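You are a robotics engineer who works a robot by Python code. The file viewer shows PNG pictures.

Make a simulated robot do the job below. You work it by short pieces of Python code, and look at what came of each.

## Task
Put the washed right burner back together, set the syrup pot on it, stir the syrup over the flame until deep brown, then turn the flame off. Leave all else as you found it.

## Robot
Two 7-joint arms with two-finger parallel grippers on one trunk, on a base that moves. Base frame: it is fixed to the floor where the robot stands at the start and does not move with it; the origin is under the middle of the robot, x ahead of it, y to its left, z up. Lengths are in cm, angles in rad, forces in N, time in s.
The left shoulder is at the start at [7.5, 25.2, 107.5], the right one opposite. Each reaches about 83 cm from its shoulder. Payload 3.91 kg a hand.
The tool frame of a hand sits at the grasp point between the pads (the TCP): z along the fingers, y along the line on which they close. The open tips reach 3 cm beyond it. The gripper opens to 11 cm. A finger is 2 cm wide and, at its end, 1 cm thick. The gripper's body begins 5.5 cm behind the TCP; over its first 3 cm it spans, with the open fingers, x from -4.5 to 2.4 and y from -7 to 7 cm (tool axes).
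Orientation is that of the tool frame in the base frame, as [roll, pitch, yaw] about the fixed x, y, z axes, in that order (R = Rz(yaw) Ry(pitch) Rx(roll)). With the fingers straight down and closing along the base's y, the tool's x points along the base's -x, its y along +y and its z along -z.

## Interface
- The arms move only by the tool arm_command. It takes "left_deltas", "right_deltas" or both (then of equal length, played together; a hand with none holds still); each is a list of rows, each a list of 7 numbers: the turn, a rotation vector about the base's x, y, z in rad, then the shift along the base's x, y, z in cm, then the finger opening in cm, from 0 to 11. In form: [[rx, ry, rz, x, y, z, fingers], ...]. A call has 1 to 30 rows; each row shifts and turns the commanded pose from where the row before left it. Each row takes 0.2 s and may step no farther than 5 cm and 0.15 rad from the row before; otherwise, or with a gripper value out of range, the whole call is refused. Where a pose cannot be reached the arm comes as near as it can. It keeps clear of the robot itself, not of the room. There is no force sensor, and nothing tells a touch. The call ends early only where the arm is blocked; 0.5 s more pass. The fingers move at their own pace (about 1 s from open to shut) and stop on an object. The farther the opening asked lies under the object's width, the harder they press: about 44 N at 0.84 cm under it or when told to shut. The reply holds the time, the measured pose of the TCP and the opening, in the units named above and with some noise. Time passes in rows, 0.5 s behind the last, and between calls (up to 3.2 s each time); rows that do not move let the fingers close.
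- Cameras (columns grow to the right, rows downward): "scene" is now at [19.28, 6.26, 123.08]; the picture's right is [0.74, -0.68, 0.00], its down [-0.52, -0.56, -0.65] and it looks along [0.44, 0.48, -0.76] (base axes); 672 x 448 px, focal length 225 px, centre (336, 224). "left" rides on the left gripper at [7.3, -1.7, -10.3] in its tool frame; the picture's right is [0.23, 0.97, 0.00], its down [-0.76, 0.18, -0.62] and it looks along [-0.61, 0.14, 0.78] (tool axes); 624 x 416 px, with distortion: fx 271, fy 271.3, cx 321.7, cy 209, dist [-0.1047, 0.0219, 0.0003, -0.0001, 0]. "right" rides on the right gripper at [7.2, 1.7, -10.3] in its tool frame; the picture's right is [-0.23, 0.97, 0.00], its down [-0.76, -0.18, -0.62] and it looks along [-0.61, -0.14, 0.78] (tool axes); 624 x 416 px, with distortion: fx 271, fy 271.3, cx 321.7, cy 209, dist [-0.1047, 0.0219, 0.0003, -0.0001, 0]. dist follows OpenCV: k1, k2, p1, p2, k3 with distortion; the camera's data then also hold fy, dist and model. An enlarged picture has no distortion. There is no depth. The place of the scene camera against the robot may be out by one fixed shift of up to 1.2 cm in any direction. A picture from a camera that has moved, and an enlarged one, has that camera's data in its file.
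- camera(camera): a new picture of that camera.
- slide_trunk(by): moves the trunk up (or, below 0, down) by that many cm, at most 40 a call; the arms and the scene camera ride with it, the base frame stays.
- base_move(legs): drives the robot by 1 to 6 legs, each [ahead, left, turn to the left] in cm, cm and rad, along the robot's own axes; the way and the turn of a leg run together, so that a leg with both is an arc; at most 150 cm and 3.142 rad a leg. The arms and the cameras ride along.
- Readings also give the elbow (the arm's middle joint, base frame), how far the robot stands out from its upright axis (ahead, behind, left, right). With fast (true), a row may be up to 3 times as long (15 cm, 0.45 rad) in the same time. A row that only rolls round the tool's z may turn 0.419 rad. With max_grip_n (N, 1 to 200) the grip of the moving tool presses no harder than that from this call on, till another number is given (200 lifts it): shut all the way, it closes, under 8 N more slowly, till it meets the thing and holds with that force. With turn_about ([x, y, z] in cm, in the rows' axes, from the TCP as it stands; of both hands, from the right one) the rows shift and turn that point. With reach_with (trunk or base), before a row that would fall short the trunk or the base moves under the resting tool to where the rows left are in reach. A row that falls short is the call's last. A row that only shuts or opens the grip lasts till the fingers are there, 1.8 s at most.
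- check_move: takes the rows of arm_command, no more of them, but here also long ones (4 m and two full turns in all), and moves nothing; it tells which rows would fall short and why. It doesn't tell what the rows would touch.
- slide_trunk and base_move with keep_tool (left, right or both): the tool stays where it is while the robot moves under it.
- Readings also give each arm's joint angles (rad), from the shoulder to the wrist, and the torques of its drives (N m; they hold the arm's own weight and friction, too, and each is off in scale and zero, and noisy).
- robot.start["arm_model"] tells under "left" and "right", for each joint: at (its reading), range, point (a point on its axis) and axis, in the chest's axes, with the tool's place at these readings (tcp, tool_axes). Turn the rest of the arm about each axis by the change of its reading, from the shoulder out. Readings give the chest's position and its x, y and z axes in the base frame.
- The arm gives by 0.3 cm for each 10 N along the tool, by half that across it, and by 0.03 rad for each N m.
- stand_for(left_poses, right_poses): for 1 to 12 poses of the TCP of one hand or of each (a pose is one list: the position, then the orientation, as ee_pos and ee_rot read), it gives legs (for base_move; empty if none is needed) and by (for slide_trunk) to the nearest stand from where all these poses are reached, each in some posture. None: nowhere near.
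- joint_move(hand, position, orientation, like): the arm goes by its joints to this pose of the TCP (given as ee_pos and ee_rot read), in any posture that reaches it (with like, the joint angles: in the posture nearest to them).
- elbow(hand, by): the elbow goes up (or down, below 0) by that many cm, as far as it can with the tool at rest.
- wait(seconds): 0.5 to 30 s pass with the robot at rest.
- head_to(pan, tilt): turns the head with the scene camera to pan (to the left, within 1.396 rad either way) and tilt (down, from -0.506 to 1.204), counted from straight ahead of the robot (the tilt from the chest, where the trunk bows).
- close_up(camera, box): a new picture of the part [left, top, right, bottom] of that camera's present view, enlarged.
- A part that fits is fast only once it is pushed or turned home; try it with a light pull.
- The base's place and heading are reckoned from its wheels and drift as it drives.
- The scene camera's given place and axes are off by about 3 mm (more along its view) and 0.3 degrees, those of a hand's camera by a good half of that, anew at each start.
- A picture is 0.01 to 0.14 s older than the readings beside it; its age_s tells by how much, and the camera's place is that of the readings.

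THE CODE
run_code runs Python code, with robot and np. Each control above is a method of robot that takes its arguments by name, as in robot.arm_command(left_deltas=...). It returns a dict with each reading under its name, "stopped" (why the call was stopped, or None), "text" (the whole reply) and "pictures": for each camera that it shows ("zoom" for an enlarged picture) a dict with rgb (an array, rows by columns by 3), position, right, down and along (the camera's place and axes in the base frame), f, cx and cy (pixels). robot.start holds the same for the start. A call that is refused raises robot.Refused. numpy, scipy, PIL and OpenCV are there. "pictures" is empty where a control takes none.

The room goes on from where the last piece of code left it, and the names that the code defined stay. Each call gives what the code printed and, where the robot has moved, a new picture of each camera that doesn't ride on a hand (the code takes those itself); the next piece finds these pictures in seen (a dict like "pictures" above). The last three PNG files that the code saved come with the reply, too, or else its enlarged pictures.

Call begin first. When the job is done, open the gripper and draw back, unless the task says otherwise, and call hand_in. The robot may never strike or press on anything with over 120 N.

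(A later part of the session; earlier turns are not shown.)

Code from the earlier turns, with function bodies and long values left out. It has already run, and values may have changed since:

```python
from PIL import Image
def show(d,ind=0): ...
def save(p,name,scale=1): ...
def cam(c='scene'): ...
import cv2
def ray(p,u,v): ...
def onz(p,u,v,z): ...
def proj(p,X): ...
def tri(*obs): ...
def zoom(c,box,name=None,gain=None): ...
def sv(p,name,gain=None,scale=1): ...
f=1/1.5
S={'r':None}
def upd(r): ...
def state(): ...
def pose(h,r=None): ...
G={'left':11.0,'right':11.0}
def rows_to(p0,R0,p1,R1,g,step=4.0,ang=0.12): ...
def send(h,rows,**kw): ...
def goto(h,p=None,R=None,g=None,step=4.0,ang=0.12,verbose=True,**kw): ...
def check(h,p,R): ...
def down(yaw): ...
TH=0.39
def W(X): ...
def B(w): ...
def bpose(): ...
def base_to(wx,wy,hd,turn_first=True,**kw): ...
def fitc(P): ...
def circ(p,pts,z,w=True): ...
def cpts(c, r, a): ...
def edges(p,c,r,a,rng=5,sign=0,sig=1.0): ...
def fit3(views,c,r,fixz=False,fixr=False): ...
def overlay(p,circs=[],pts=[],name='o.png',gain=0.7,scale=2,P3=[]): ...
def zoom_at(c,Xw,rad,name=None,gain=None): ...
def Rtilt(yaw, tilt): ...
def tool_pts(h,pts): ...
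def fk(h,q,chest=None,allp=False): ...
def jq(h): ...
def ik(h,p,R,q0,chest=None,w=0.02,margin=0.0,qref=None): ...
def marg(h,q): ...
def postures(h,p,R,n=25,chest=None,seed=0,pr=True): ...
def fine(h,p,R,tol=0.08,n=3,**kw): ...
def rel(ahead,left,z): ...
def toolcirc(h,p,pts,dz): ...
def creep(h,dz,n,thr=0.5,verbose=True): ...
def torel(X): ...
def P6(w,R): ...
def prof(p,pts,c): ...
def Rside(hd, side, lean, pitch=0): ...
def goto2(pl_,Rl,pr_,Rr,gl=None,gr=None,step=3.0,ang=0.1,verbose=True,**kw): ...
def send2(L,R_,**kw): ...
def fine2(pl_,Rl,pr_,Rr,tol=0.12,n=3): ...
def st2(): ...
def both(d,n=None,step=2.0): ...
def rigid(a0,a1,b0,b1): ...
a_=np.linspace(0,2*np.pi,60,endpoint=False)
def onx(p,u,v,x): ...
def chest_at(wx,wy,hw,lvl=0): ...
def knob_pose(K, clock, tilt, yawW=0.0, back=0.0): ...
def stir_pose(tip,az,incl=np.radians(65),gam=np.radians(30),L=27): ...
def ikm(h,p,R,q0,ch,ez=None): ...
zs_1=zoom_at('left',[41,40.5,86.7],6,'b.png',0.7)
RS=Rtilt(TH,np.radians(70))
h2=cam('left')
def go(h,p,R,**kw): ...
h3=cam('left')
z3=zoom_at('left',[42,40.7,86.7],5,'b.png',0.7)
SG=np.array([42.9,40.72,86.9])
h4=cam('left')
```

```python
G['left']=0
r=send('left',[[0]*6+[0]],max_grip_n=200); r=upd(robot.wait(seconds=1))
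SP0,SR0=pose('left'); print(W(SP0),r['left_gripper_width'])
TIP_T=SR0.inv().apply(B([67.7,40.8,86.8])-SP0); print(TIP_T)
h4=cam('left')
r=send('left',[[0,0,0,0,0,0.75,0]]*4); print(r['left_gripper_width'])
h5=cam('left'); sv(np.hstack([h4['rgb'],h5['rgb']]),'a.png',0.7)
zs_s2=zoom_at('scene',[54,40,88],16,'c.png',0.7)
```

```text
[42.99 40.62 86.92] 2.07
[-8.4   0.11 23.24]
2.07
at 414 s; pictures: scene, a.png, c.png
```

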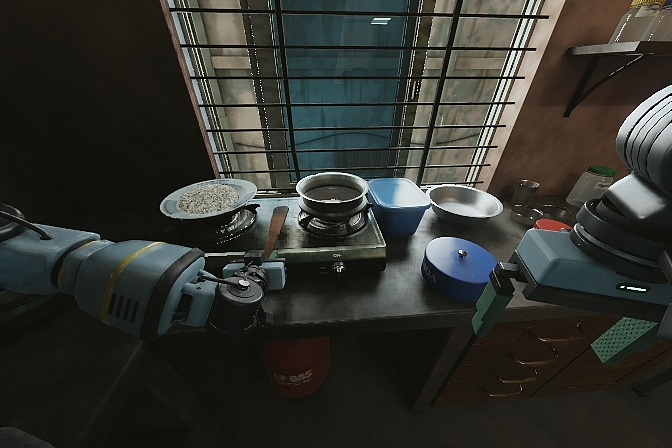

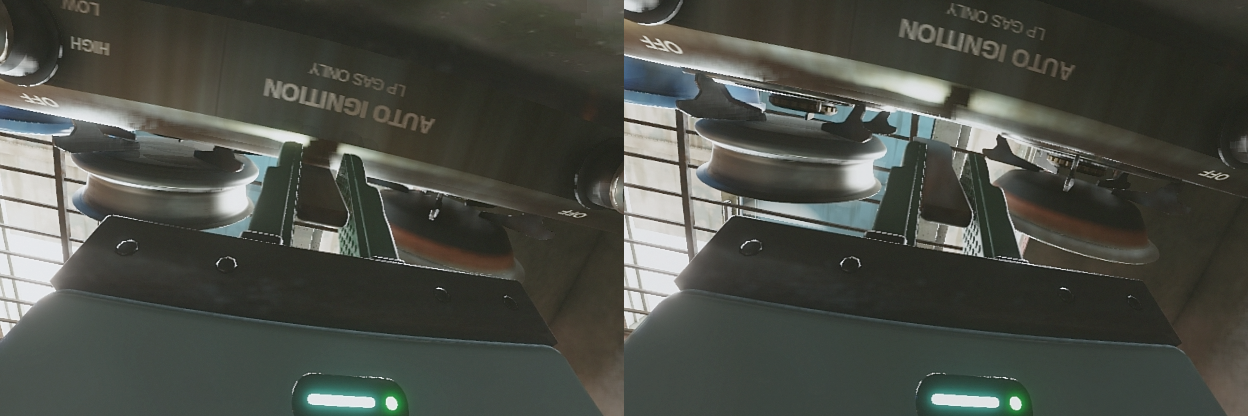

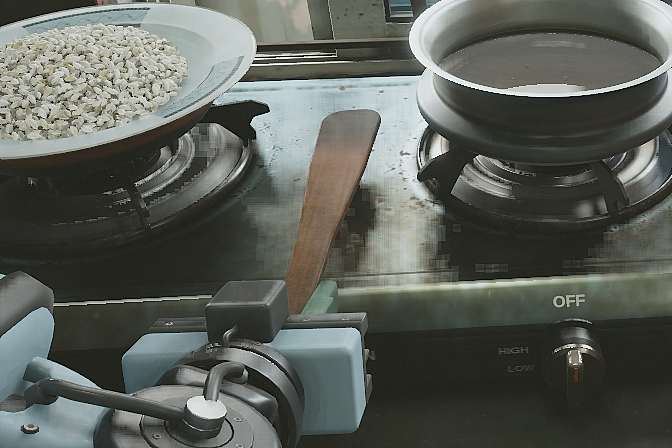

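```python
def tip_now():
    p,R=pose('left'); return W(p+R.apply(TIP_T))
def tcp_for(tip,R): return B(np.array(tip,float))-R.apply(TIP_T)
go('left',B([44,40.7,104]),RS,step=2.5); print(tip_now(),jq('left'))
AZ=-0.5; RST=Rtilt(TH+AZ,np.radians(12))
Rm=Rtilt(TH-0.2,np.radians(42))
go('left',tcp_for([62,34,104],Rm),Rm,step=3,ang=0.1); print(tip_now(),jq('left'))
go('left',tcp_for([56,27,103],RST),RST,step=3,ang=0.1); print(tip_now(),jq('left'))
base_to(-8,30,bpose()[2])
print(tip_now(),jq('left'),W(np.array(S['r']['left_elbow'])))
robot.head_to(pan=0.2,tilt=0.55)
h5=cam('left'); sv(h5,'a.png',0.8,1.5)
zs_s2=zoom_at('scene',[66,24,97],16,'c.png',0.8)
```

```text
left at [ 25.21  54.3  103.94] err [-0.01 -0.07 -0.06] ang err 0.002 g 2.07 t 416.1
[ 68.67  40.77 103.89] [ 2.55  0.94 -1.98  2.26  0.5  -1.47  1.74]
left at [ 23.11  50.95 115.83] err [0.07 0.16 0.18] ang err 0.008 g 2.07 t 417.7
[ 62.04  34.06 104.05] [ 2.63  0.89 -1.53  1.94  1.38 -1.56  1.13]
left at [ 28.76  47.53 124.01] err [ 0.21 -0.06  0.03] ang err 0.011 g 2.07 t 419.3
[ 56.32  26.89 103.1 ] [ 2.68  0.39 -1.47  0.94  1.75 -1.93  0.4 ]
base W [-8.28 30.11] hd 0.096 t 421.0
[ 67.02  26.98 103.07] [ 2.68  0.39 -1.47  0.95  1.75 -1.93  0.4 ] [ 34.26  54.25 125.82]
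at 422 s; pictures: scene, a.png, c.png
```

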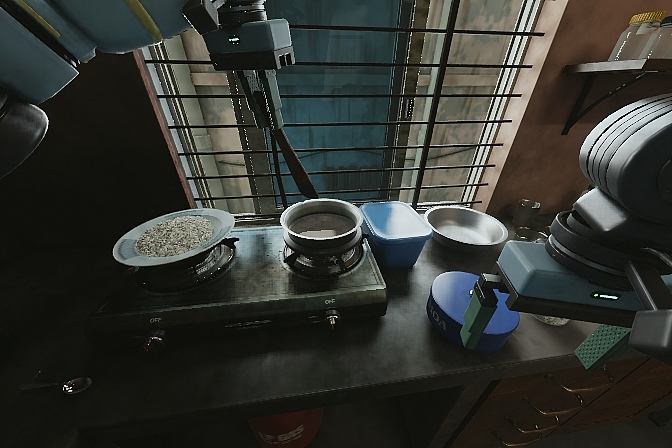

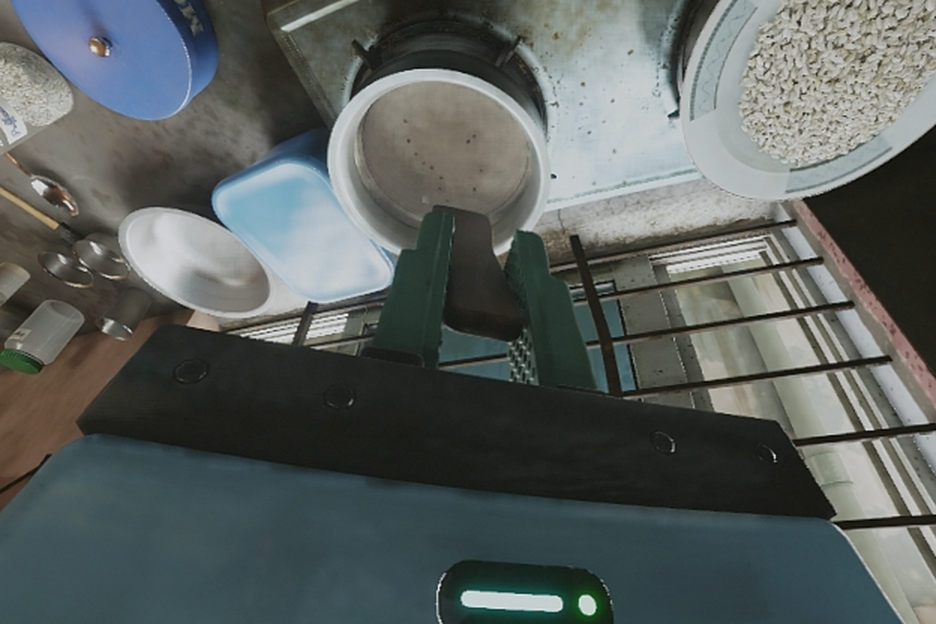

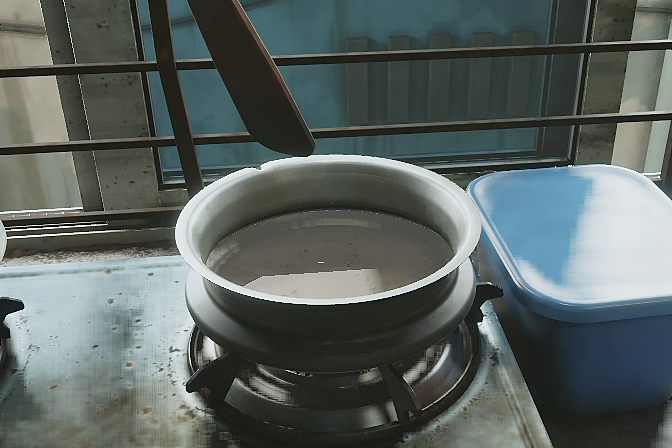

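```python
zl5=zoom('left',[195,30,420,180],'a.png',1)
E1=edges(zs_s2,np.array([67.0,24.0,97.3]),10.95,a_,rng=9,sign=-1)
print('scene',fit3([(zs_s2,E1)],[66.8,24,97.3],11.0,fixz=True))
E2=edges(zl5,np.array([66.5,24.0,97.4]),11.1,a_,rng=14,sign=-1)
c2,r2,e2=fit3([(zl5,E2)],[66.8,24,97.4],11.0,fixz=True); print('left',c2,r2,e2)
print('both',fit3([(zs_s2,E1),(zl5,E2)],[66.8,24,97.3],11.0))
X,e=tri((h5,460*f,208*f),(zs_s2,291,155)); print('tip',W(X),e,tip_now())
overlay(zl5,[(c2,r2)],E2,name='a.png',gain=1,P3=[tip_now()])
```

```text
scene (array([66.77, 24.51, 97.3 ]), np.float64(10.825966820694916), 0.059760427485851864)
left [66.96 24.05 97.4 ] 11.105121243522666 0.01926945434670202
both (array([66.69, 24.38, 97.38]), np.float64(10.849124512554752), 0.1566462572288465)
tip [ 66.62  26.9  102.51] [0.11, 0.11] [ 67.02  26.98 103.07]
at 422 s; pictures: a.png
```

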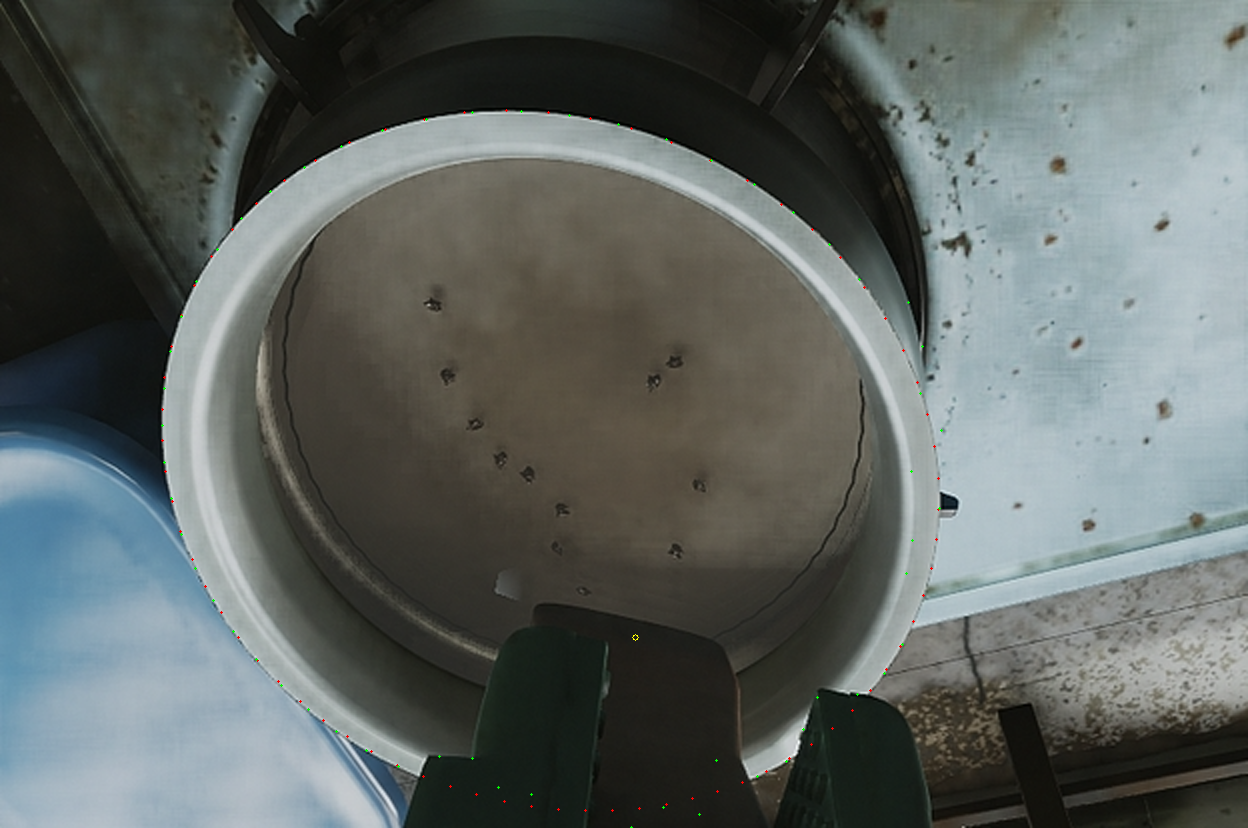

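```python
TIP_T=pose('left')[1].inv().apply(B([66.7,26.92,102.6])-pose('left')[0]); print(TIP_T)
PC=np.array([66.9,24.1,90.8])
KN=np.array([44.6,23.4,82.8]); TILT=0.6; CK0=0.85
p,R=knob_pose(KN,CK0,TILT,back=7)
Rmid=Rtilt(TH+0.1,0.55)
go('right',B([35,14,97]),Rmid,g=6.5)
go('right',p+[0,0,3],R,step=3)
print(jq('right'),W(np.array(S['r']['right_elbow'])),tip_now())
k1=cam('right'); sv(k1,'a.png',0.7,1.5)
zk1=zoom_at('right',KN,4.5,'b.png',0.6)
```

```text
[-8.06 -0.09 23.64]
right at [27.18 25.99 97.36] err [ 0.13 -0.27  0.36] ang err 0.004 g 6.47 t 423.8
right at [26.82 32.28 89.01] err [ 0.13  0.32 -0.29] ang err 0.004 g 6.47 t 426.1
[ 1.81  0.55 -1.71  2.25  0.04 -0.99  2.33] [ 14.68 -18.61  99.16] [ 66.79  26.88 102.65]
at 426 s; pictures: scene, a.png, b.png
```

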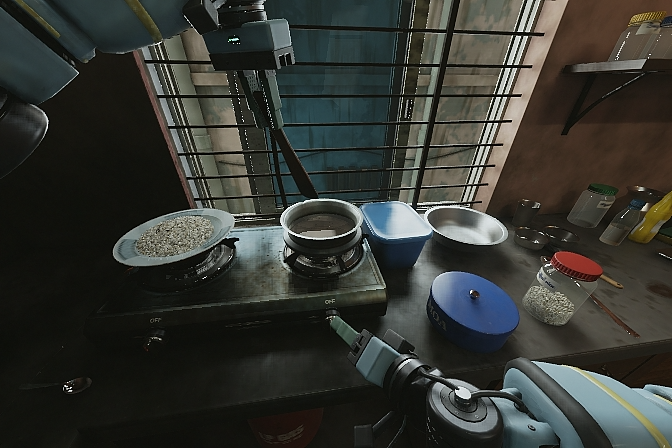

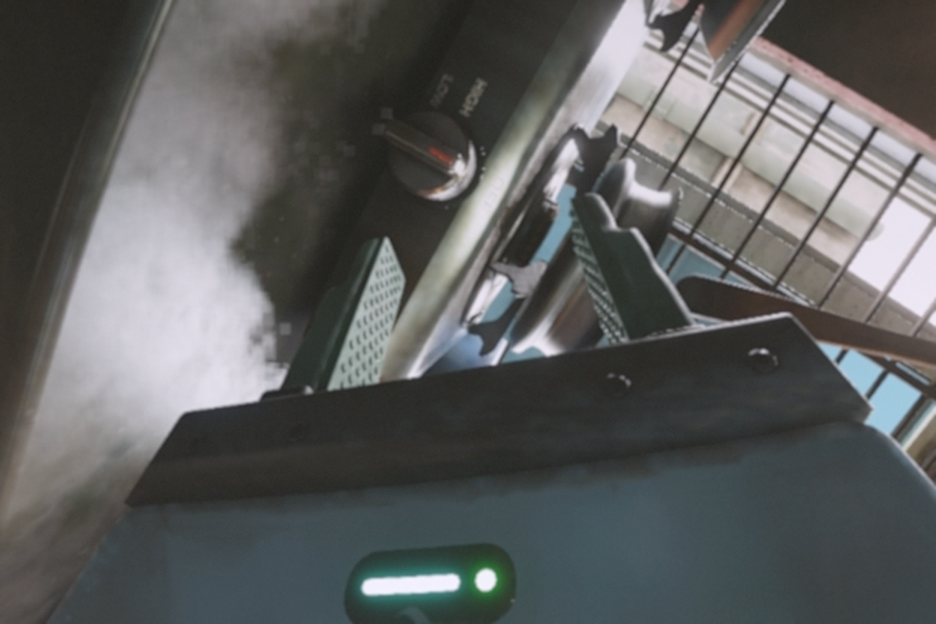

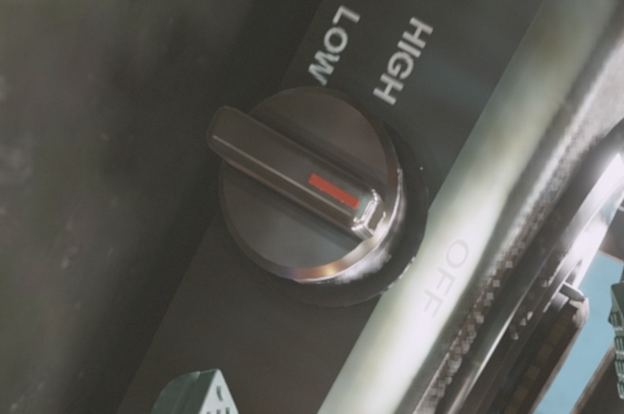

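```python
def knob_rows(K,c0,c1,g,dang=0.1,yawW=0.0):
    n=max(1,int(np.ceil(abs(c1-c0)/dang))); rows=[]
    p0,R0=knob_pose(K,c0,TILT,yawW)
    for i in range(1,n+1):
        p1,R1=knob_pose(K,c0+(c1-c0)*i/n,TILT,yawW)
        rows.append(list((R1*R0.inv()).as_rotvec())+list(p1-p0)+[g]); p0,R0=p1,R1
    return [[float(x) for x in r_] for r_ in rows]
YK=0.032  # stove front normal in W, from the OFF labels
Kd=KN+[-5,0,0]
p,R=knob_pose(Kd,CK0,TILT,YK); go('right',p,R,step=2)
k1=cam('right'); zk1=zoom_at('right',KN,4.5,'a.png',0.6)
rows=knob_rows(Kd,CK0,-0.95,6.5,yawW=YK)
t=robot.check_move(right_deltas=rows)['text']; print(t)
if 'every row' in t:
    send('right',rows); print(jq('right'),W(np.array(S['r']['right_elbow'])),W(pose('right')[0]),W(knob_pose(Kd,-0.95,TILT,YK)[0]),tip_now())
    k2=cam('right'); zk2=zoom_at('right',KN,4.5,'b.png',0.6)
```

```text
right at [26.2  34.63 83.6 ] err [-0.14 -0.33 -0.09] ang err 0.004 g 6.47 t 427.4
every row is in reach
[ 2.07 -0.28 -2.12  1.77  0.53 -1.95  1.32] [ 24.86   6.08 105.6 ] [37.57 24.43 83.66] [37.58 24.44 83.59] [ 66.79  26.89 102.63]
at 432 s; pictures: scene, a.png, b.png
```

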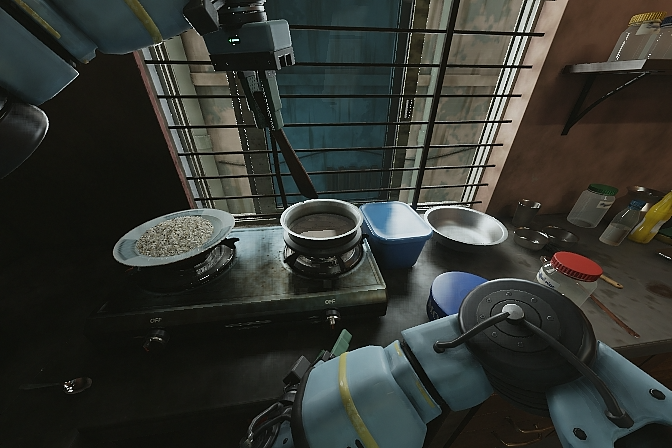

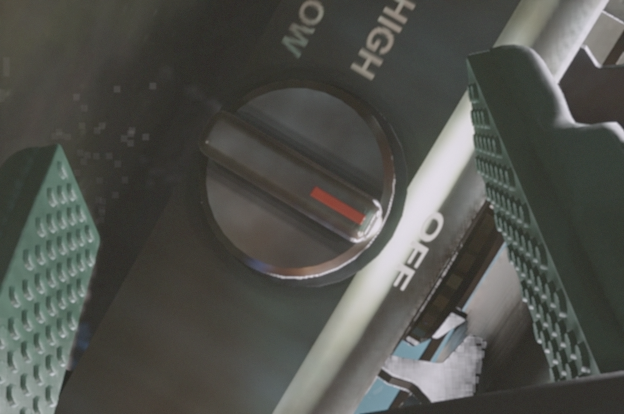

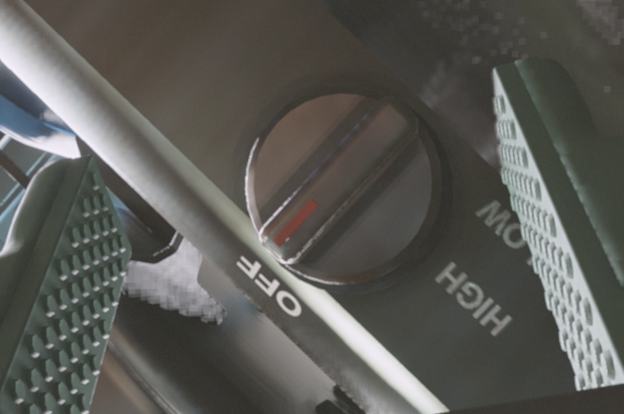

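```python
e1=[(200,178),(232,108),(295,80),(360,104),(395,175),(370,246),(300,281),(228,250)]
e2=[(246,190),(272,122),(342,87),(412,112),(441,185),(412,255),(345,285),(278,257)]
for x in (43.8,44.2,44.6):
    print(x,fitc([onx(zk1,u,v,x)[1:] for u,v in e1]),fitc([onx(zk2,u,v,x)[1:] for u,v in e2]))
for nm,a,b in [('redtop',(361,220),(278,242)),('redbot',(313,191),(315,203)),('H',(364,72),(446,273))]:
    X,e=tri((zk1,*a),(zk2,*b)); print(nm,W(X),e)
zks=zoom_at('scene',KN,5,'a.png',0.6)
for nm,u,v in [('HIGH',383,40),('LOW',308,15)]: print(nm,onx(zk1,u,v,46.5))
print('HIGH',onx(zk2,473,300,46.5),'LOW',onx(zk2,505,228,46.5))
rows=knob_rows(Kd,-0.95,CK0,6.5,yawW=YK); send('right',rows); print(jq('right'),W(np.array(S['r']['right_elbow'])))
```

```text
43.8 (array([23.79, 82.24]), np.float64(2.104114636218341), np.float64(0.03281692617881227)) (array([23.56, 81.92]), np.float64(2.0777104046524233), np.float64(0.02645249314011222))
44.2 (array([23.81, 82.2 ]), np.float64(2.1478706321894756), np.float64(0.03349936869767678)) (array([23.53, 81.92]), np.float64(2.121374107791553), np.float64(0.027008400162898738))
44.6 (array([23.82, 82.15]), np.float64(2.1916266281591295), np.float64(0.034181811218030766)) (array([23.5 , 81.92]), np.float64(2.1650378109279127), np.float64(0.02756430718867886))
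redtop [42.66 23.59 83.76] [0.2, 0.2]
redbot [42.51 23.6  82.66] [0.18, 0.18]
H [46.44 26.78 81.87] [0.21, 0.21]
HIGH [46.5  27.81 82.01]
LOW [46.5  27.45 80.14]
HIGH [46.5  27.55 81.76] LOW [46.5  26.89 79.99]
[ 1.61  0.48 -1.66  2.12 -0.09 -0.92  2.25] [ 13.84 -16.    93.19]
at 436 s; pictures: scene, a.png
```

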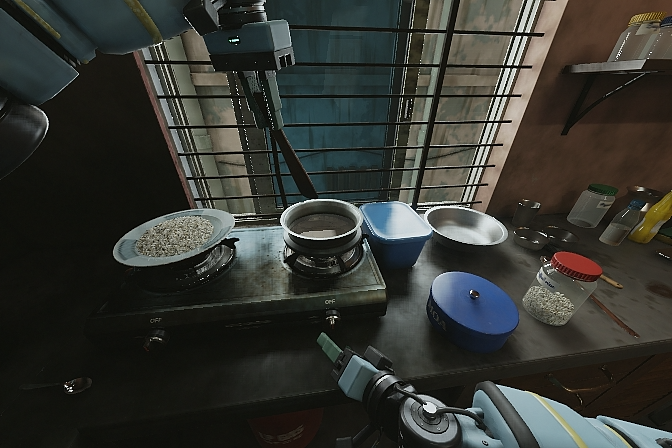

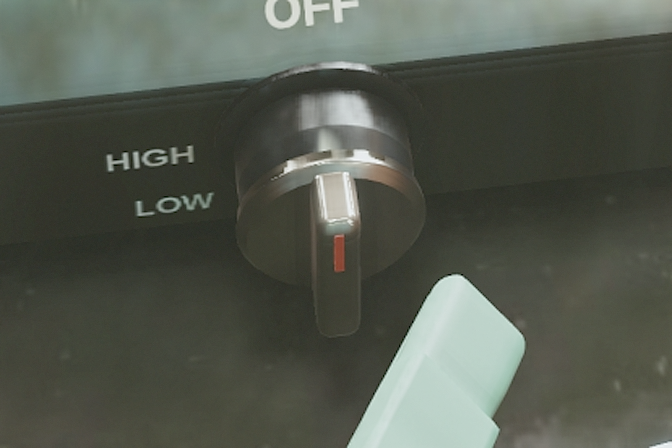

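```python
for nm,s_,a,b in [('redtop',(339,236),(361,220),(278,242)),('redbot',(340,271),(313,191),(315,203)),('H',(192,154),(364,72),(446,273))]:
    X,e=tri((zks,*s_),(zk1,*a),(zk2,*b)); print(nm,W(X),e)
go('left',tcp_for([PC[0]+1,PC[1],98],RST),RST,step=2); print(tip_now())
go('left',tcp_for([PC[0]+1,PC[1],93],RST),RST,step=1.5); print(tip_now(),jq('left'),S['r']['left_joint torques'])
zl6=zoom('left',[170,30,470,230],'a.png',0.9)
zs6=zoom_at('scene',PC+[0,0,4],10,'b.png',0.8)
```

```text
redtop [43.73 23.57 83.8 ] [0.02, 0.21, 0.22]
redbot [43.67 23.57 82.63] [0.02, 0.22, 0.21]
H [47.48 26.86 81.82] [0.1, 0.27, 0.18]
left at [ 40.88  49.52 119.23] err [-0.05 -0.08 -0.22] ang err 0.006 g 2.07 t 437.1
[67.77 23.92 97.79]
left at [ 40.93  49.78 114.79] err [-0.    0.18  0.34] ang err 0.006 g 2.07 t 438.3
[67.92 24.39 93.28] [ 2.53  0.45 -1.5   1.14  1.71 -1.77  0.52] [19.08, -1.61, 6.46, -0.65, 0.06, 0.06, -0.41]
at 438 s; pictures: scene, a.png, b.png
```

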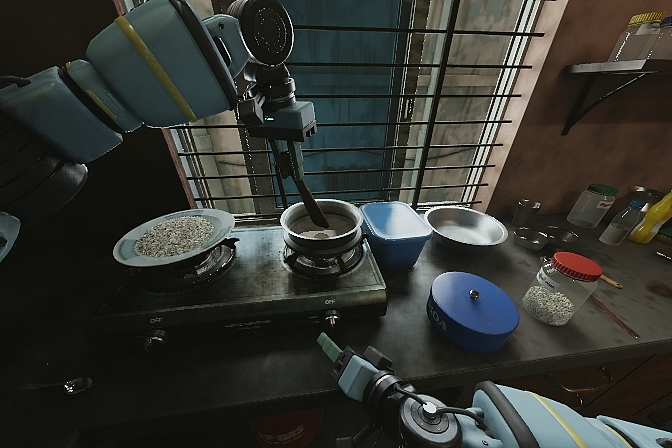

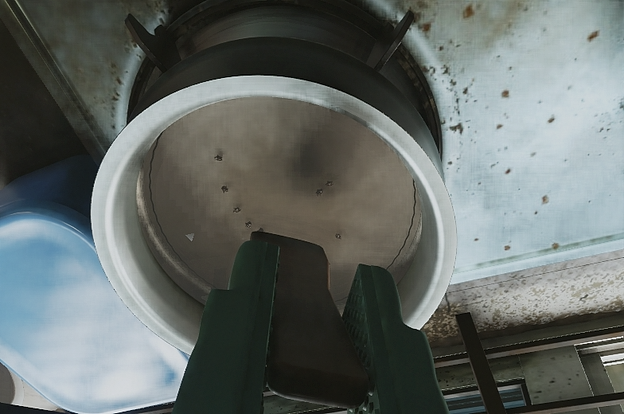

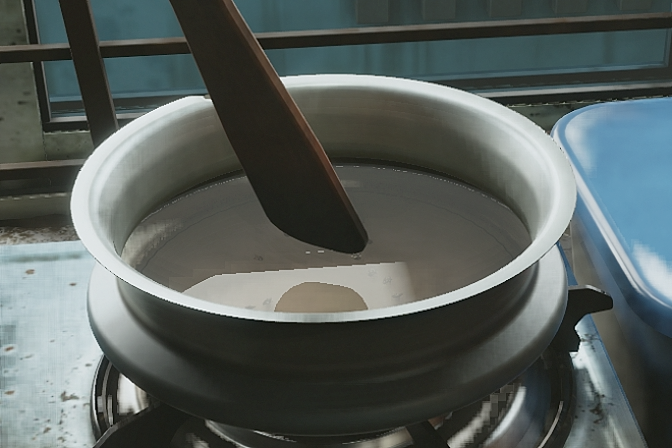

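```python
g=S['r']['right_gripper_width']
overlay(zks,P3=tool_pts('right',[[a,b*(g/2+c),3.1] for a in (-1,1) for b in (-1,1) for c in (0,1)]),name='c.png',gain=0.6,scale=1)
go('left',tcp_for([PC[0]+1,PC[1],91.8],RST),RST,step=0.7)
for i in range(6):
    r=send('left',[[0,0,0,0,0,-0.25,0]]); print(tip_now(),r['left_joint torques'])
    if r['left_joint torques'][0]<17.0: break
zl6=zoom('left',[170,30,470,230],'a.png',0.9)
zs6=zoom_at('scene',PC+[0,0,4],10,'b.png',0.8)
```

```text
left at [ 40.91  49.65 113.13] err [-0.02  0.05 -0.12] ang err 0.011 g 2.07 t 439.2
[68.05 23.95 91.69] [18.49, -1.24, 6.73, -0.48, 0.04, 0.17, -0.3]
[68.18 23.87 91.39] [18.75, -1.54, 6.71, -0.95, 0.08, 0.22, -0.37]
[68.17 23.99 91.18] [18.92, -0.86, 7.13, -0.55, 0.04, 0.27, -0.28]
[68.19 23.76 91.2 ] [16.31, -1.05, 5.9, -0.1, 0.18, 0.19, -0.31]
at 442 s; pictures: scene, c.png, a.png, b.png
```

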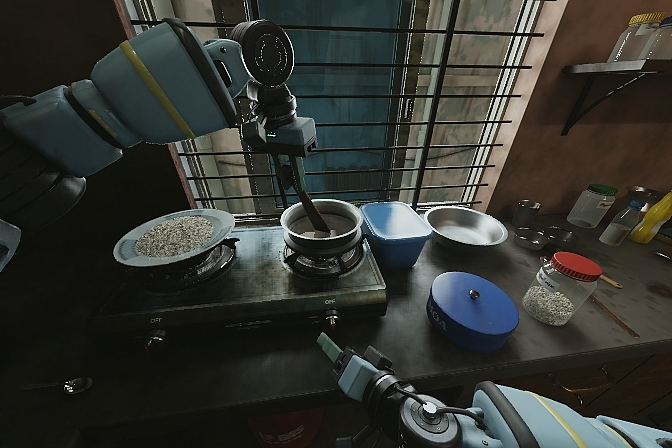

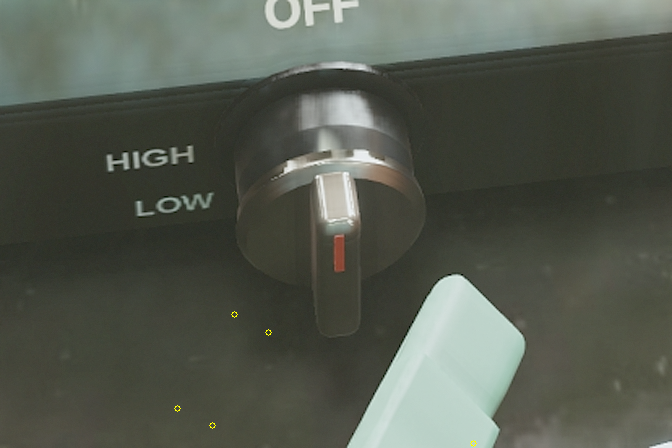

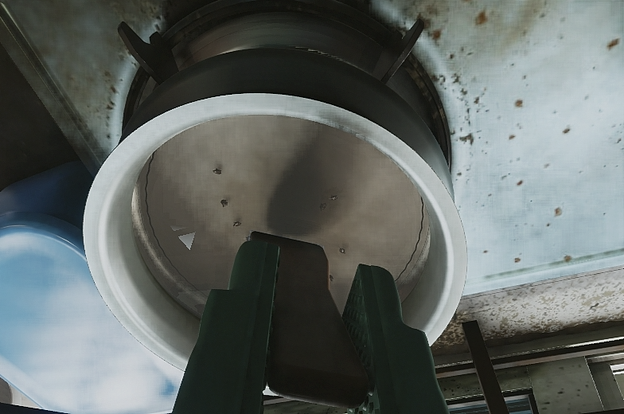

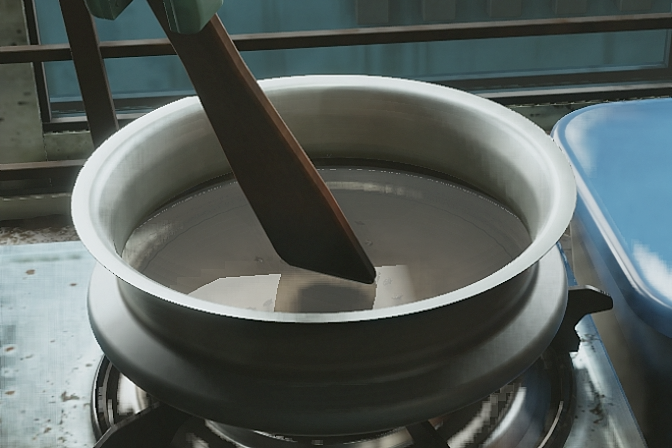

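```python
r=send('left',[[0,0,0,0,0,0.65,0]]); print(tip_now())
ZT=91.62; CC=PC[:2]+0.6*np.array([np.cos(AZ),np.sin(AZ)])
ST={'ph':0.0,'cur':None}
def stir_rows(n,ph0,start,rad=5.0,per=12):
    rows=[]; cur=np.array(start,float); ph=ph0
    for i in range(n):
        ph+=2*np.pi/per
        rr=rad-1.8*max(0,np.sin(ph/4.0))**2
        t=np.r_[CC+rr*np.array([np.cos(ph),np.sin(ph)]),ZT]
        d=t-cur
        if np.linalg.norm(d)>3.2: d*=3.2/np.linalg.norm(d)
        rows.append([0.0,0.0,0.0]+[float(x) for x in B(d)]+[0.0]); cur=cur+d
    return rows,ph,cur
rows,_,_=stir_rows(30,0,tip_now(),per=12)
print(robot.check_move(left_deltas=rows)['text'])
KN=np.array([45.0,23.56,82.17])
p,R=knob_pose(KN+[-2.5,0,0],CK0,TILT,YK); go('right',p,R,step=1.5)
fine('right',p,R,tol=0.12)
zks=zoom_at('scene',KN+[-1,0,0],6)
g=S['r']['right_gripper_width']
overlay(zks,P3=tool_pts('right',[[a,b*(g/2+c),3.1] for a in (-1,1) for b in (-1,1) for c in (0,1)])+[[43.7,23.57,83.8]],name='c.png',gain=0.6,scale=1.5)
zk1=zoom_at('right',KN,5,'a.png',0.6)
```

```text
[67.98 24.03 91.46]
every row is in reach
right at [28.79 36.03 83.01] err [-0.17 -0.18 -0.05] ang err 0.008 g 6.47 t 443.8
right fine W [40.54 22.47 83.09] err [-0.02 -0.01  0.03] ang 0.003 g 6.47 t 444.5
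at 445 s; pictures: scene, c.png, a.png
```

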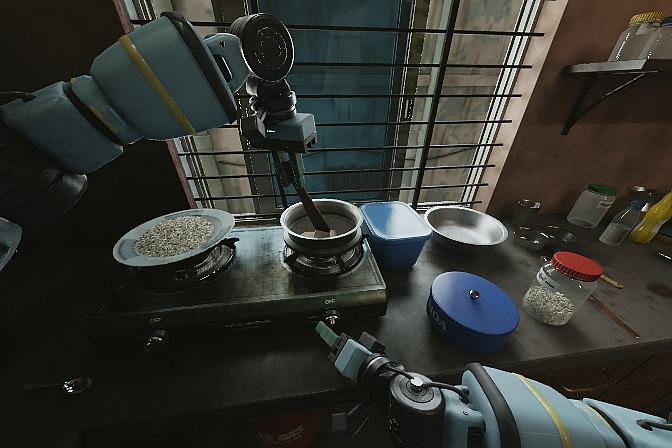

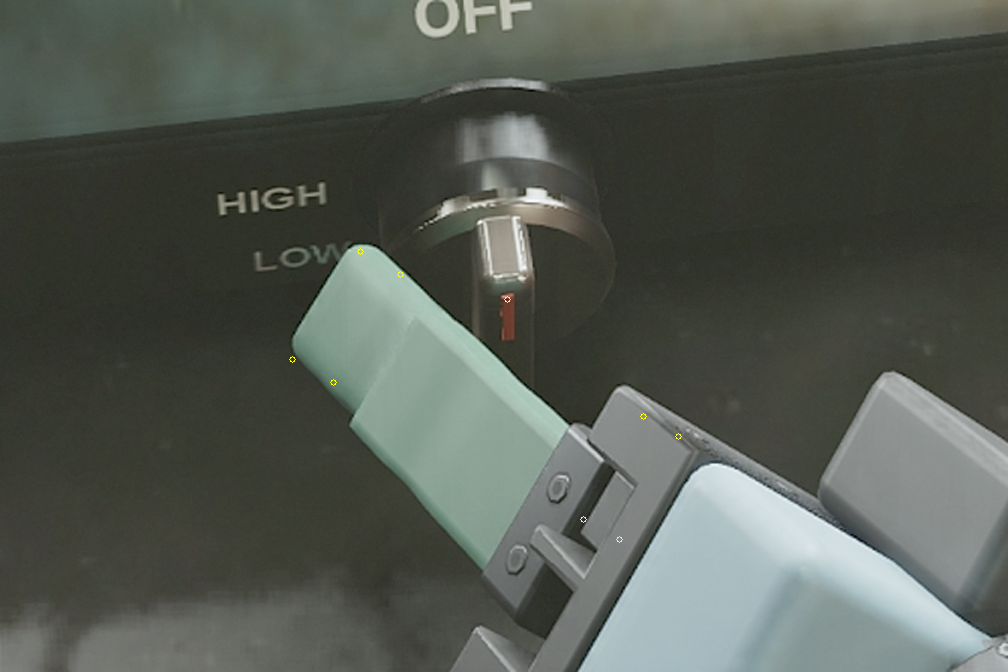

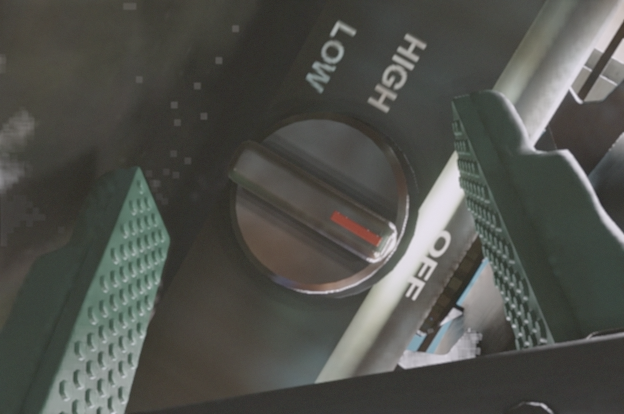

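```python
KN=np.array([45.6,23.58,82.17])
p,R=knob_pose(KN,CK0,TILT,YK); go('right',p,R,step=0.8)
fine('right',p,R,tol=0.1)
print(S['r']['right_joint torques'])
G['right']=0
r=send('right',[[0]*6+[0]],max_grip_n=35); r=upd(robot.wait(seconds=1))
print('grip',r['right_gripper_width'],W(pose('right')[0]),r['right_joint torques'])
ka=zoom('right',[200,60,440,260])
ax=B([np.cos(YK),np.sin(YK),0])
for i in range(3):
    r=send('right',[[0,0,0,*(ax*0.2),0]]); print(W(pose('right')[0]),r['right_joint torques'])
kb=zoom('right',[200,60,440,260])
sv(np.hstack([ka['rgb'],kb['rgb']]),'a.png',0.6)
zks=zoom_at('scene',KN+[-1,0,0],6,'b.png',0.6)
```

```text
right at [31.67 37.52 83.27] err [-0.15  0.11  0.21] ang err 0.003 g 6.47 t 445.8
right fine W [43.61 22.24 83.23] err [-0.04 -0.26  0.17] ang 0.004 g 6.47 t 447.6
[16.72, -0.63, 7.9, 2.93, -0.68, 0.44, 0.05]
grip 4.25 [43.52 22.47 83.31] [14.59, 0.65, 6.22, 1.61, -0.31, -0.09, 0.03]
[43.52 22.47 83.31] [15.23, 0.76, 7.34, 0.48, -0.54, -0.05, 0.03]
[43.53 22.47 83.31] [17.32, 0.83, 8.22, -1.33, -0.76, -0.48, 0.02]
[43.53 22.47 83.32] [17.73, 0.74, 8.45, -2.06, -0.91, -0.6, 0.03]
at 452 s; pictures: scene, a.png, b.png
```

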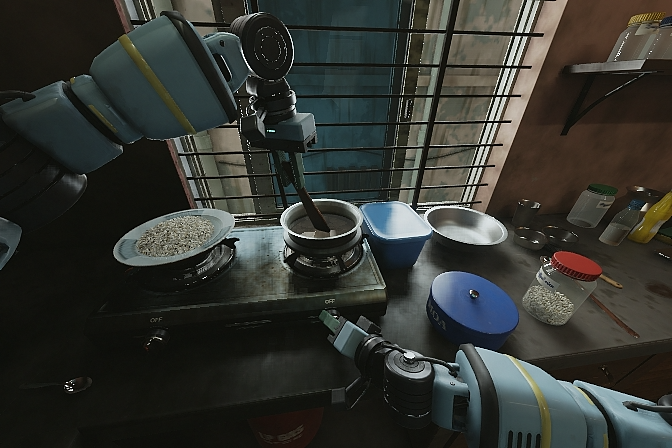

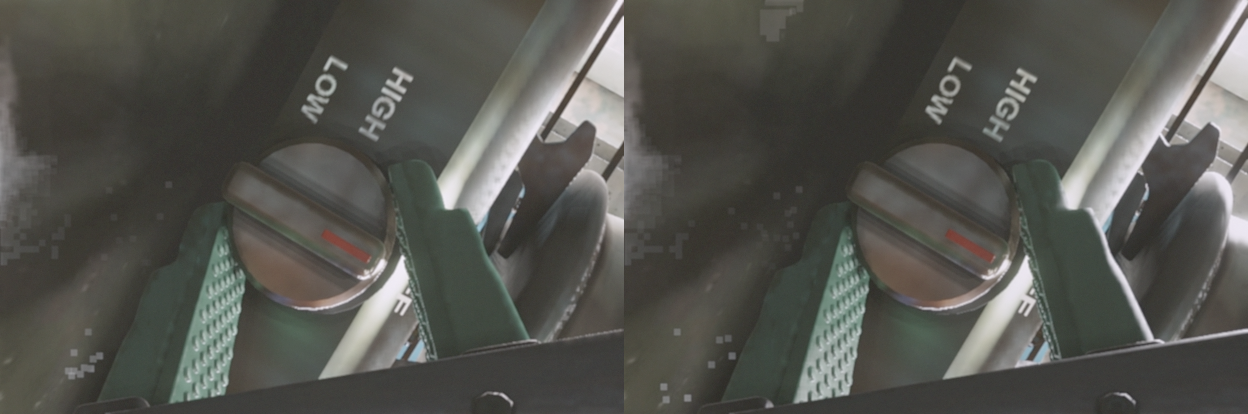

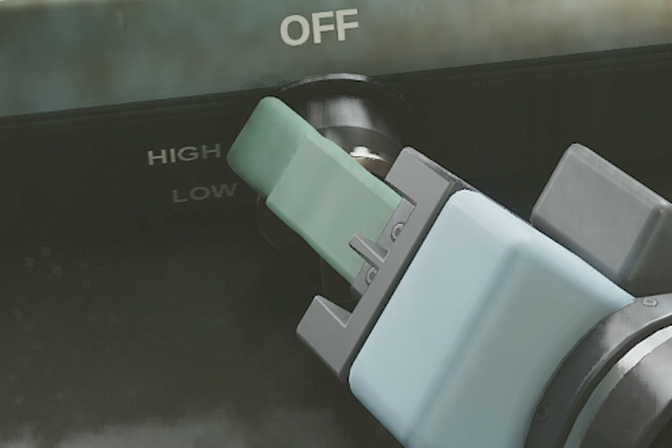

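```python
r=send('right',[[0,0,0,*(-ax*0.3),0]])
def clock_now():
    R=pose('right')[1]; R0=knob_pose(KN,0,TILT,YK)[1]
    return float((R*R0.inv()).as_rotvec()@ax)
print(clock_now())
KA=np.array([45.5,23.56,82.3])
CK=CK0
rows=knob_rows(KA,CK,CK-0.2,0.0,dang=0.05,yawW=YK); r=send('right',rows); CK-=0.2
print(clock_now(),W(pose('right')[0]),r['right_joint torques'],r['right_gripper_width'])
kc=zoom('right',[200,60,440,260])
sv(np.hstack([ka['rgb'],kc['rgb']]),'a.png',0.6)
```

```text
0.8519875833237645
0.6612516286144839 [43.55 22.76 83.45] [17.25, 0.68, 7.65, -0.88, -0.89, -0.47, -0.14] 4.25
at 454 s; pictures: scene, a.png
```

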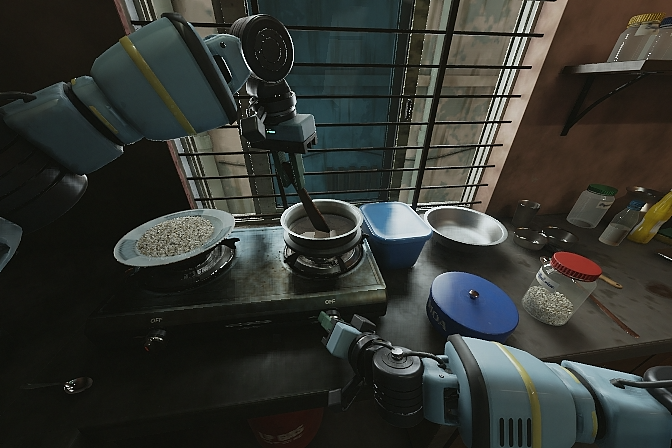

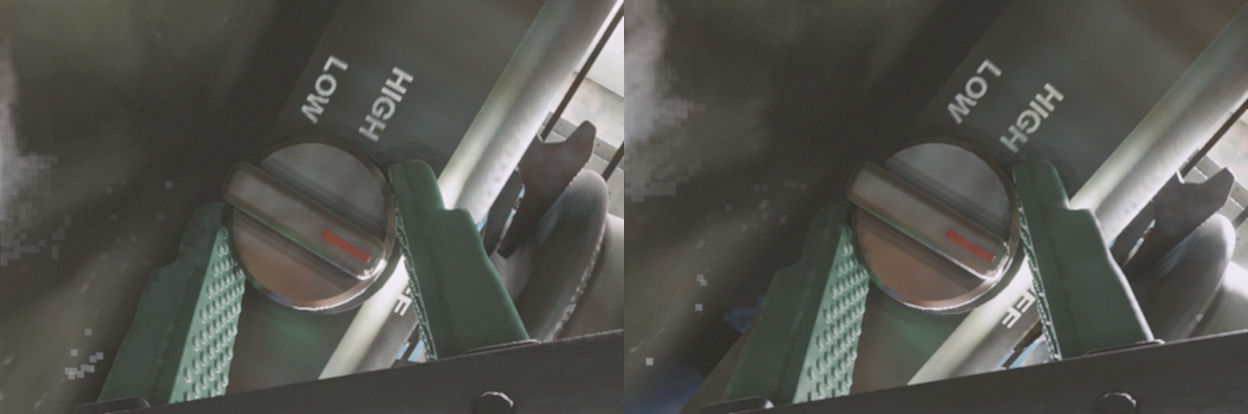

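```python
LOG=[]
def look(save=None):
    zl=zoom('left',[170,20,470,220]); zs=zoom('scene',[262,190,382,270])
    tip=tip_now(); az=np.array([np.cos(AZ),np.sin(AZ)]); la=np.array([-az[1],az[0]])
    def samp(p,P):
        uv=proj(p,np.array([B(x) for x in P])); H,Wd=p['rgb'].shape[:2]
        uv=uv[(uv[:,0]>2)&(uv[:,0]<Wd-3)&(uv[:,1]>2)&(uv[:,1]<H-3)].astype(int)
        return np.median(p['rgb'][uv[:,1],uv[:,0]],axis=0) if len(uv) else np.zeros(3)
    P=[np.r_[PC[:2]+a*az+b*la,92.3] for a in np.arange(-4,2.1,0.5) for b in np.arange(-6,6.1,0.5) if a*a+b*b<45]
    rim=[np.r_[PC[:2]+10.65*(np.cos(t)*az+np.sin(t)*la),97.25] for t in np.linspace(2.2,4.1,30)]
    P2=[np.r_[PC[:2]+[a,b],92.5] for a in np.arange(2,6.1,0.5) for b in np.arange(-7,7.1,0.5) if a*a+b*b<60]
    e=dict(t=S['r']['t'],l=samp(zl,P),rim=samp(zl,rim),s=samp(zs,P2),zl=zl['rgb'],zs=zs['rgb']); LOG.append(e)
    print('t %.1f'%e['t'],'left',e['l'],'rim',e['rim'],'ratio',e['l']/e['rim'],'scene',e['s'],'tip',tip)
    return e
def sheet(es,name='a.png',cols=3):
    T=[]
    for e in es:
        a=cv2.resize(e['zl'],(416,276)); b=cv2.resize(e['zs'],(416,276)); t=np.vstack([a,b]).copy()
        cv2.putText(t,'%.0f'%e['t'],(5,22),0,0.7,(255,255,0),2); T.append(t)
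    while len(T)%cols: T.append(T[0]*0)
    Image.fromarray(np.vstack([np.hstack(T[i:i+cols]) for i in range(0,len(T),cols)])).save(name)
def stir(n=24,right=None):
    if ST['cur'] is None: ST['cur']=tip_now()
    m=tip_now(); ST['cur']=ST['cur']+0.5*(m-ST['cur'])
    if right is not None: n=max(n,len(right))
    rows,ST['ph'],ST['cur']=stir_rows(n,ST['ph'],ST['cur'])
    if right is None: return send('left',rows)
    return send2(rows,right+[[0]*6+[G['right']]]*(n-len(right)))
look()
r=stir(12); look()
rows=knob_rows(KA,CK,-0.74,0.0,dang=0.1,yawW=YK)
t=robot.check_move(right_deltas=rows)['text']; print(t)
if 'every row' in t:
    r=stir(18,right=rows); CK=-0.74; T_ON=r['t']
    print(clock_now(),W(pose('right')[0]),r['right_joint torques'],r['right_gripper_width'],jq('right'))
    look(); kd=cam('right'); sv(kd,'b.png',0.8,1.5)
    sheet(LOG[-3:])
```

```text
t 453.6 left [87. 83. 69.] rim [178.5 188.  187.5] ratio [0.49 0.44 0.37] scene [62. 62. 56.] tip [68.01 24.01 91.54]
t 457.0 left [81. 76. 65.] rim [174.5 183.5 182. ] ratio [0.46 0.41 0.36] scene [60. 61. 55.] tip [70.59 23.94 91.64]
every row is in reach
-0.7345860922378741 [43.6  24.44 83.32] [15.53, 3.0, 4.46, -3.57, -0.67, 0.26, 0.03] 4.25 [ 2.12 -0.23 -2.1   1.64  0.55 -1.67  1.39]
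t 461.9 left [27. 32. 26.] rim [179.  188.  188.5] ratio [0.15 0.17 0.14] scene [63. 64. 58.] tip [62.35 23.76 91.65]
at 462 s; pictures: scene, b.png, a.png
```

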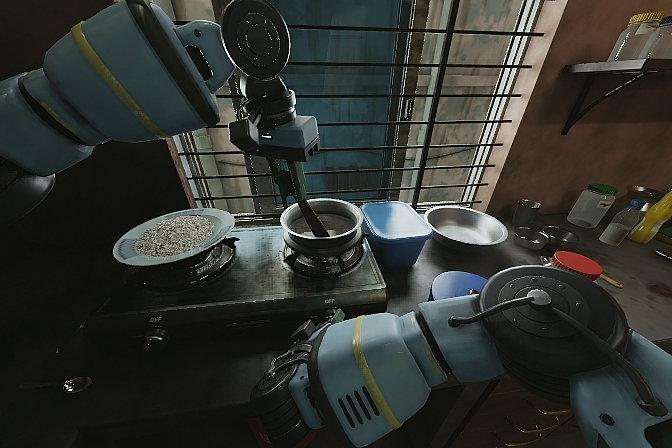

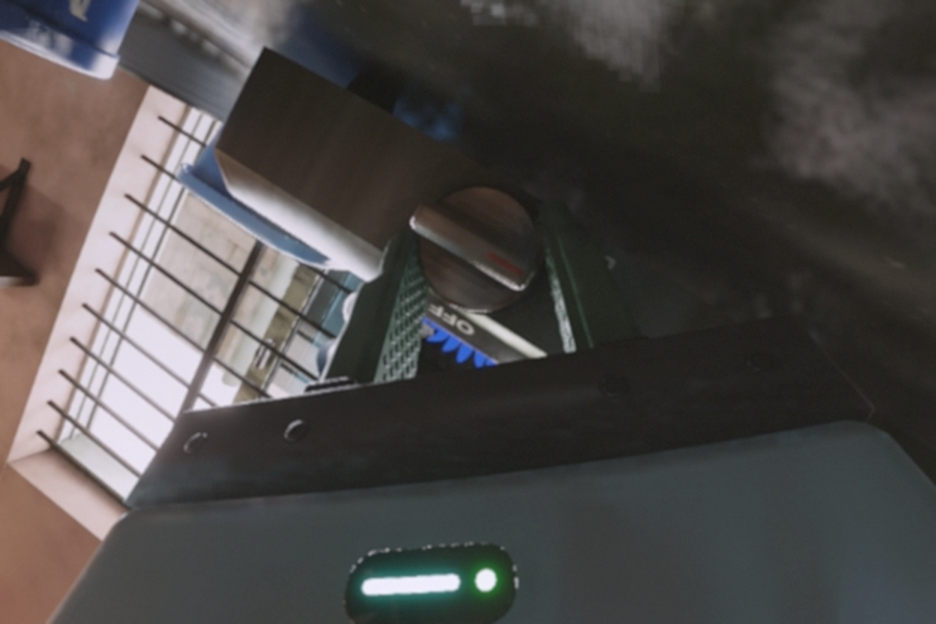

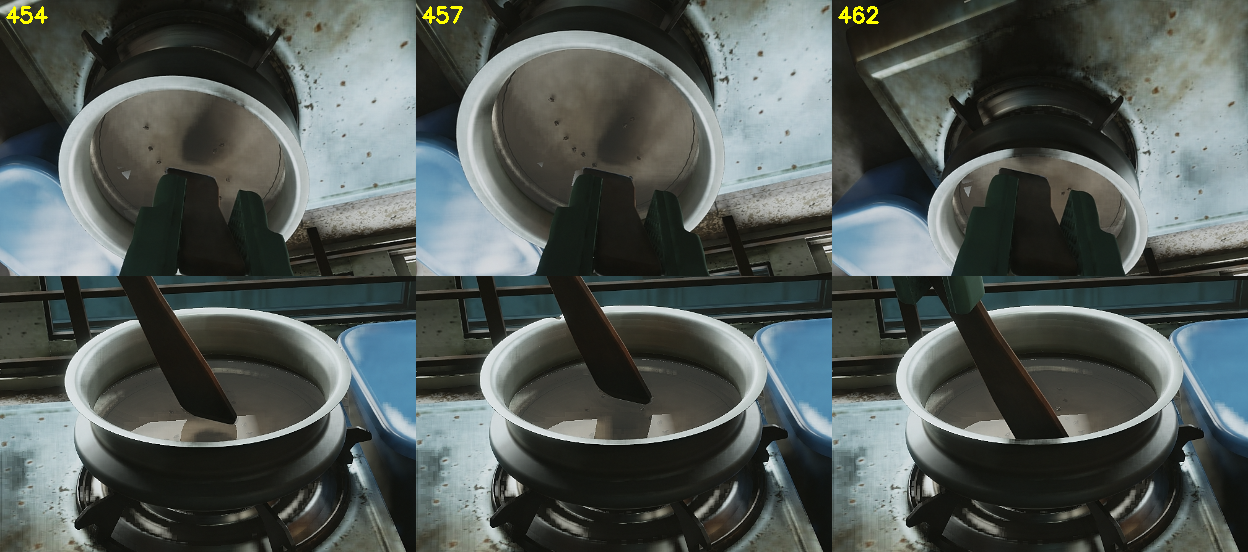

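```python
stir(18); look()
for i in range(2):
    stir(24); e=look()
    if (e['l']/e['rim'])[2]<0.25: break
sheet(LOG[-3:])
```

```text
t 466.2 left [70. 65. 56.] rim [159. 169. 168.] ratio [0.44 0.38 0.33] scene [64. 64. 58.] tip [72.36 23.62 91.89]
t 471.6 left [81. 75. 65.] rim [170. 180. 178.] ratio [0.48 0.42 0.37] scene [63. 63. 57.] tip [72.54 23.86 91.42]
t 477.0 left [83. 64. 42.] rim [181. 192. 191.] ratio [0.46 0.33 0.22] scene [50. 45. 37.] tip [72.15 23.86 91.57]
at 478 s; pictures: scene, a.png
```

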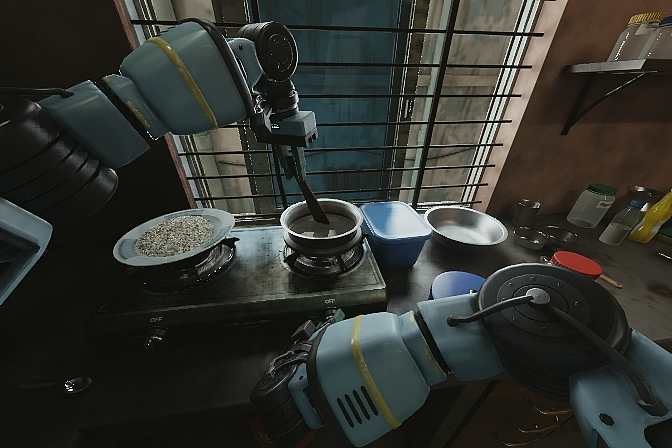

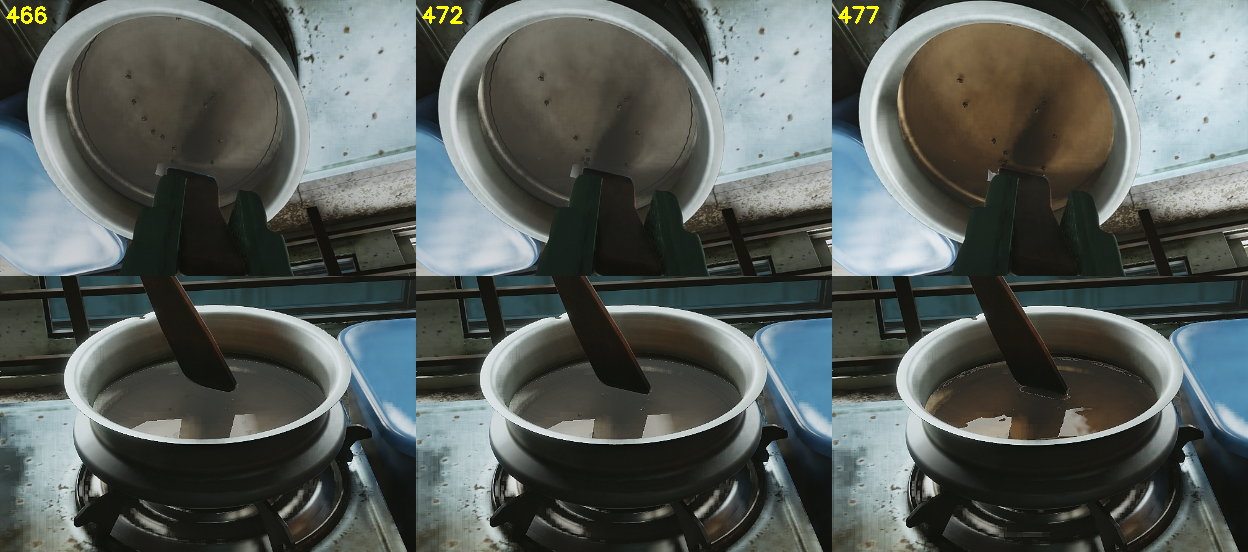

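```python
for i in range(3):
    stir(12); e=look()
sheet(LOG[-3:])
```

```text
t 480.6 left [85. 79. 67.] rim [177.5 188.  186.5] ratio [0.48 0.42 0.36] scene [63. 63. 57.] tip [70.76 23.82 91.72]
t 483.7 left [74. 57. 37.] rim [163. 171. 169.] ratio [0.45 0.33 0.22] scene [63. 64. 58.] tip [72.56 23.61 91.68]
t 487.0 left [76. 58. 39.] rim [171.  181.  180.5] ratio [0.44 0.32 0.22] scene [49. 45. 37.] tip [72.35 24.09 91.57]
at 488 s; pictures: scene, a.png
```

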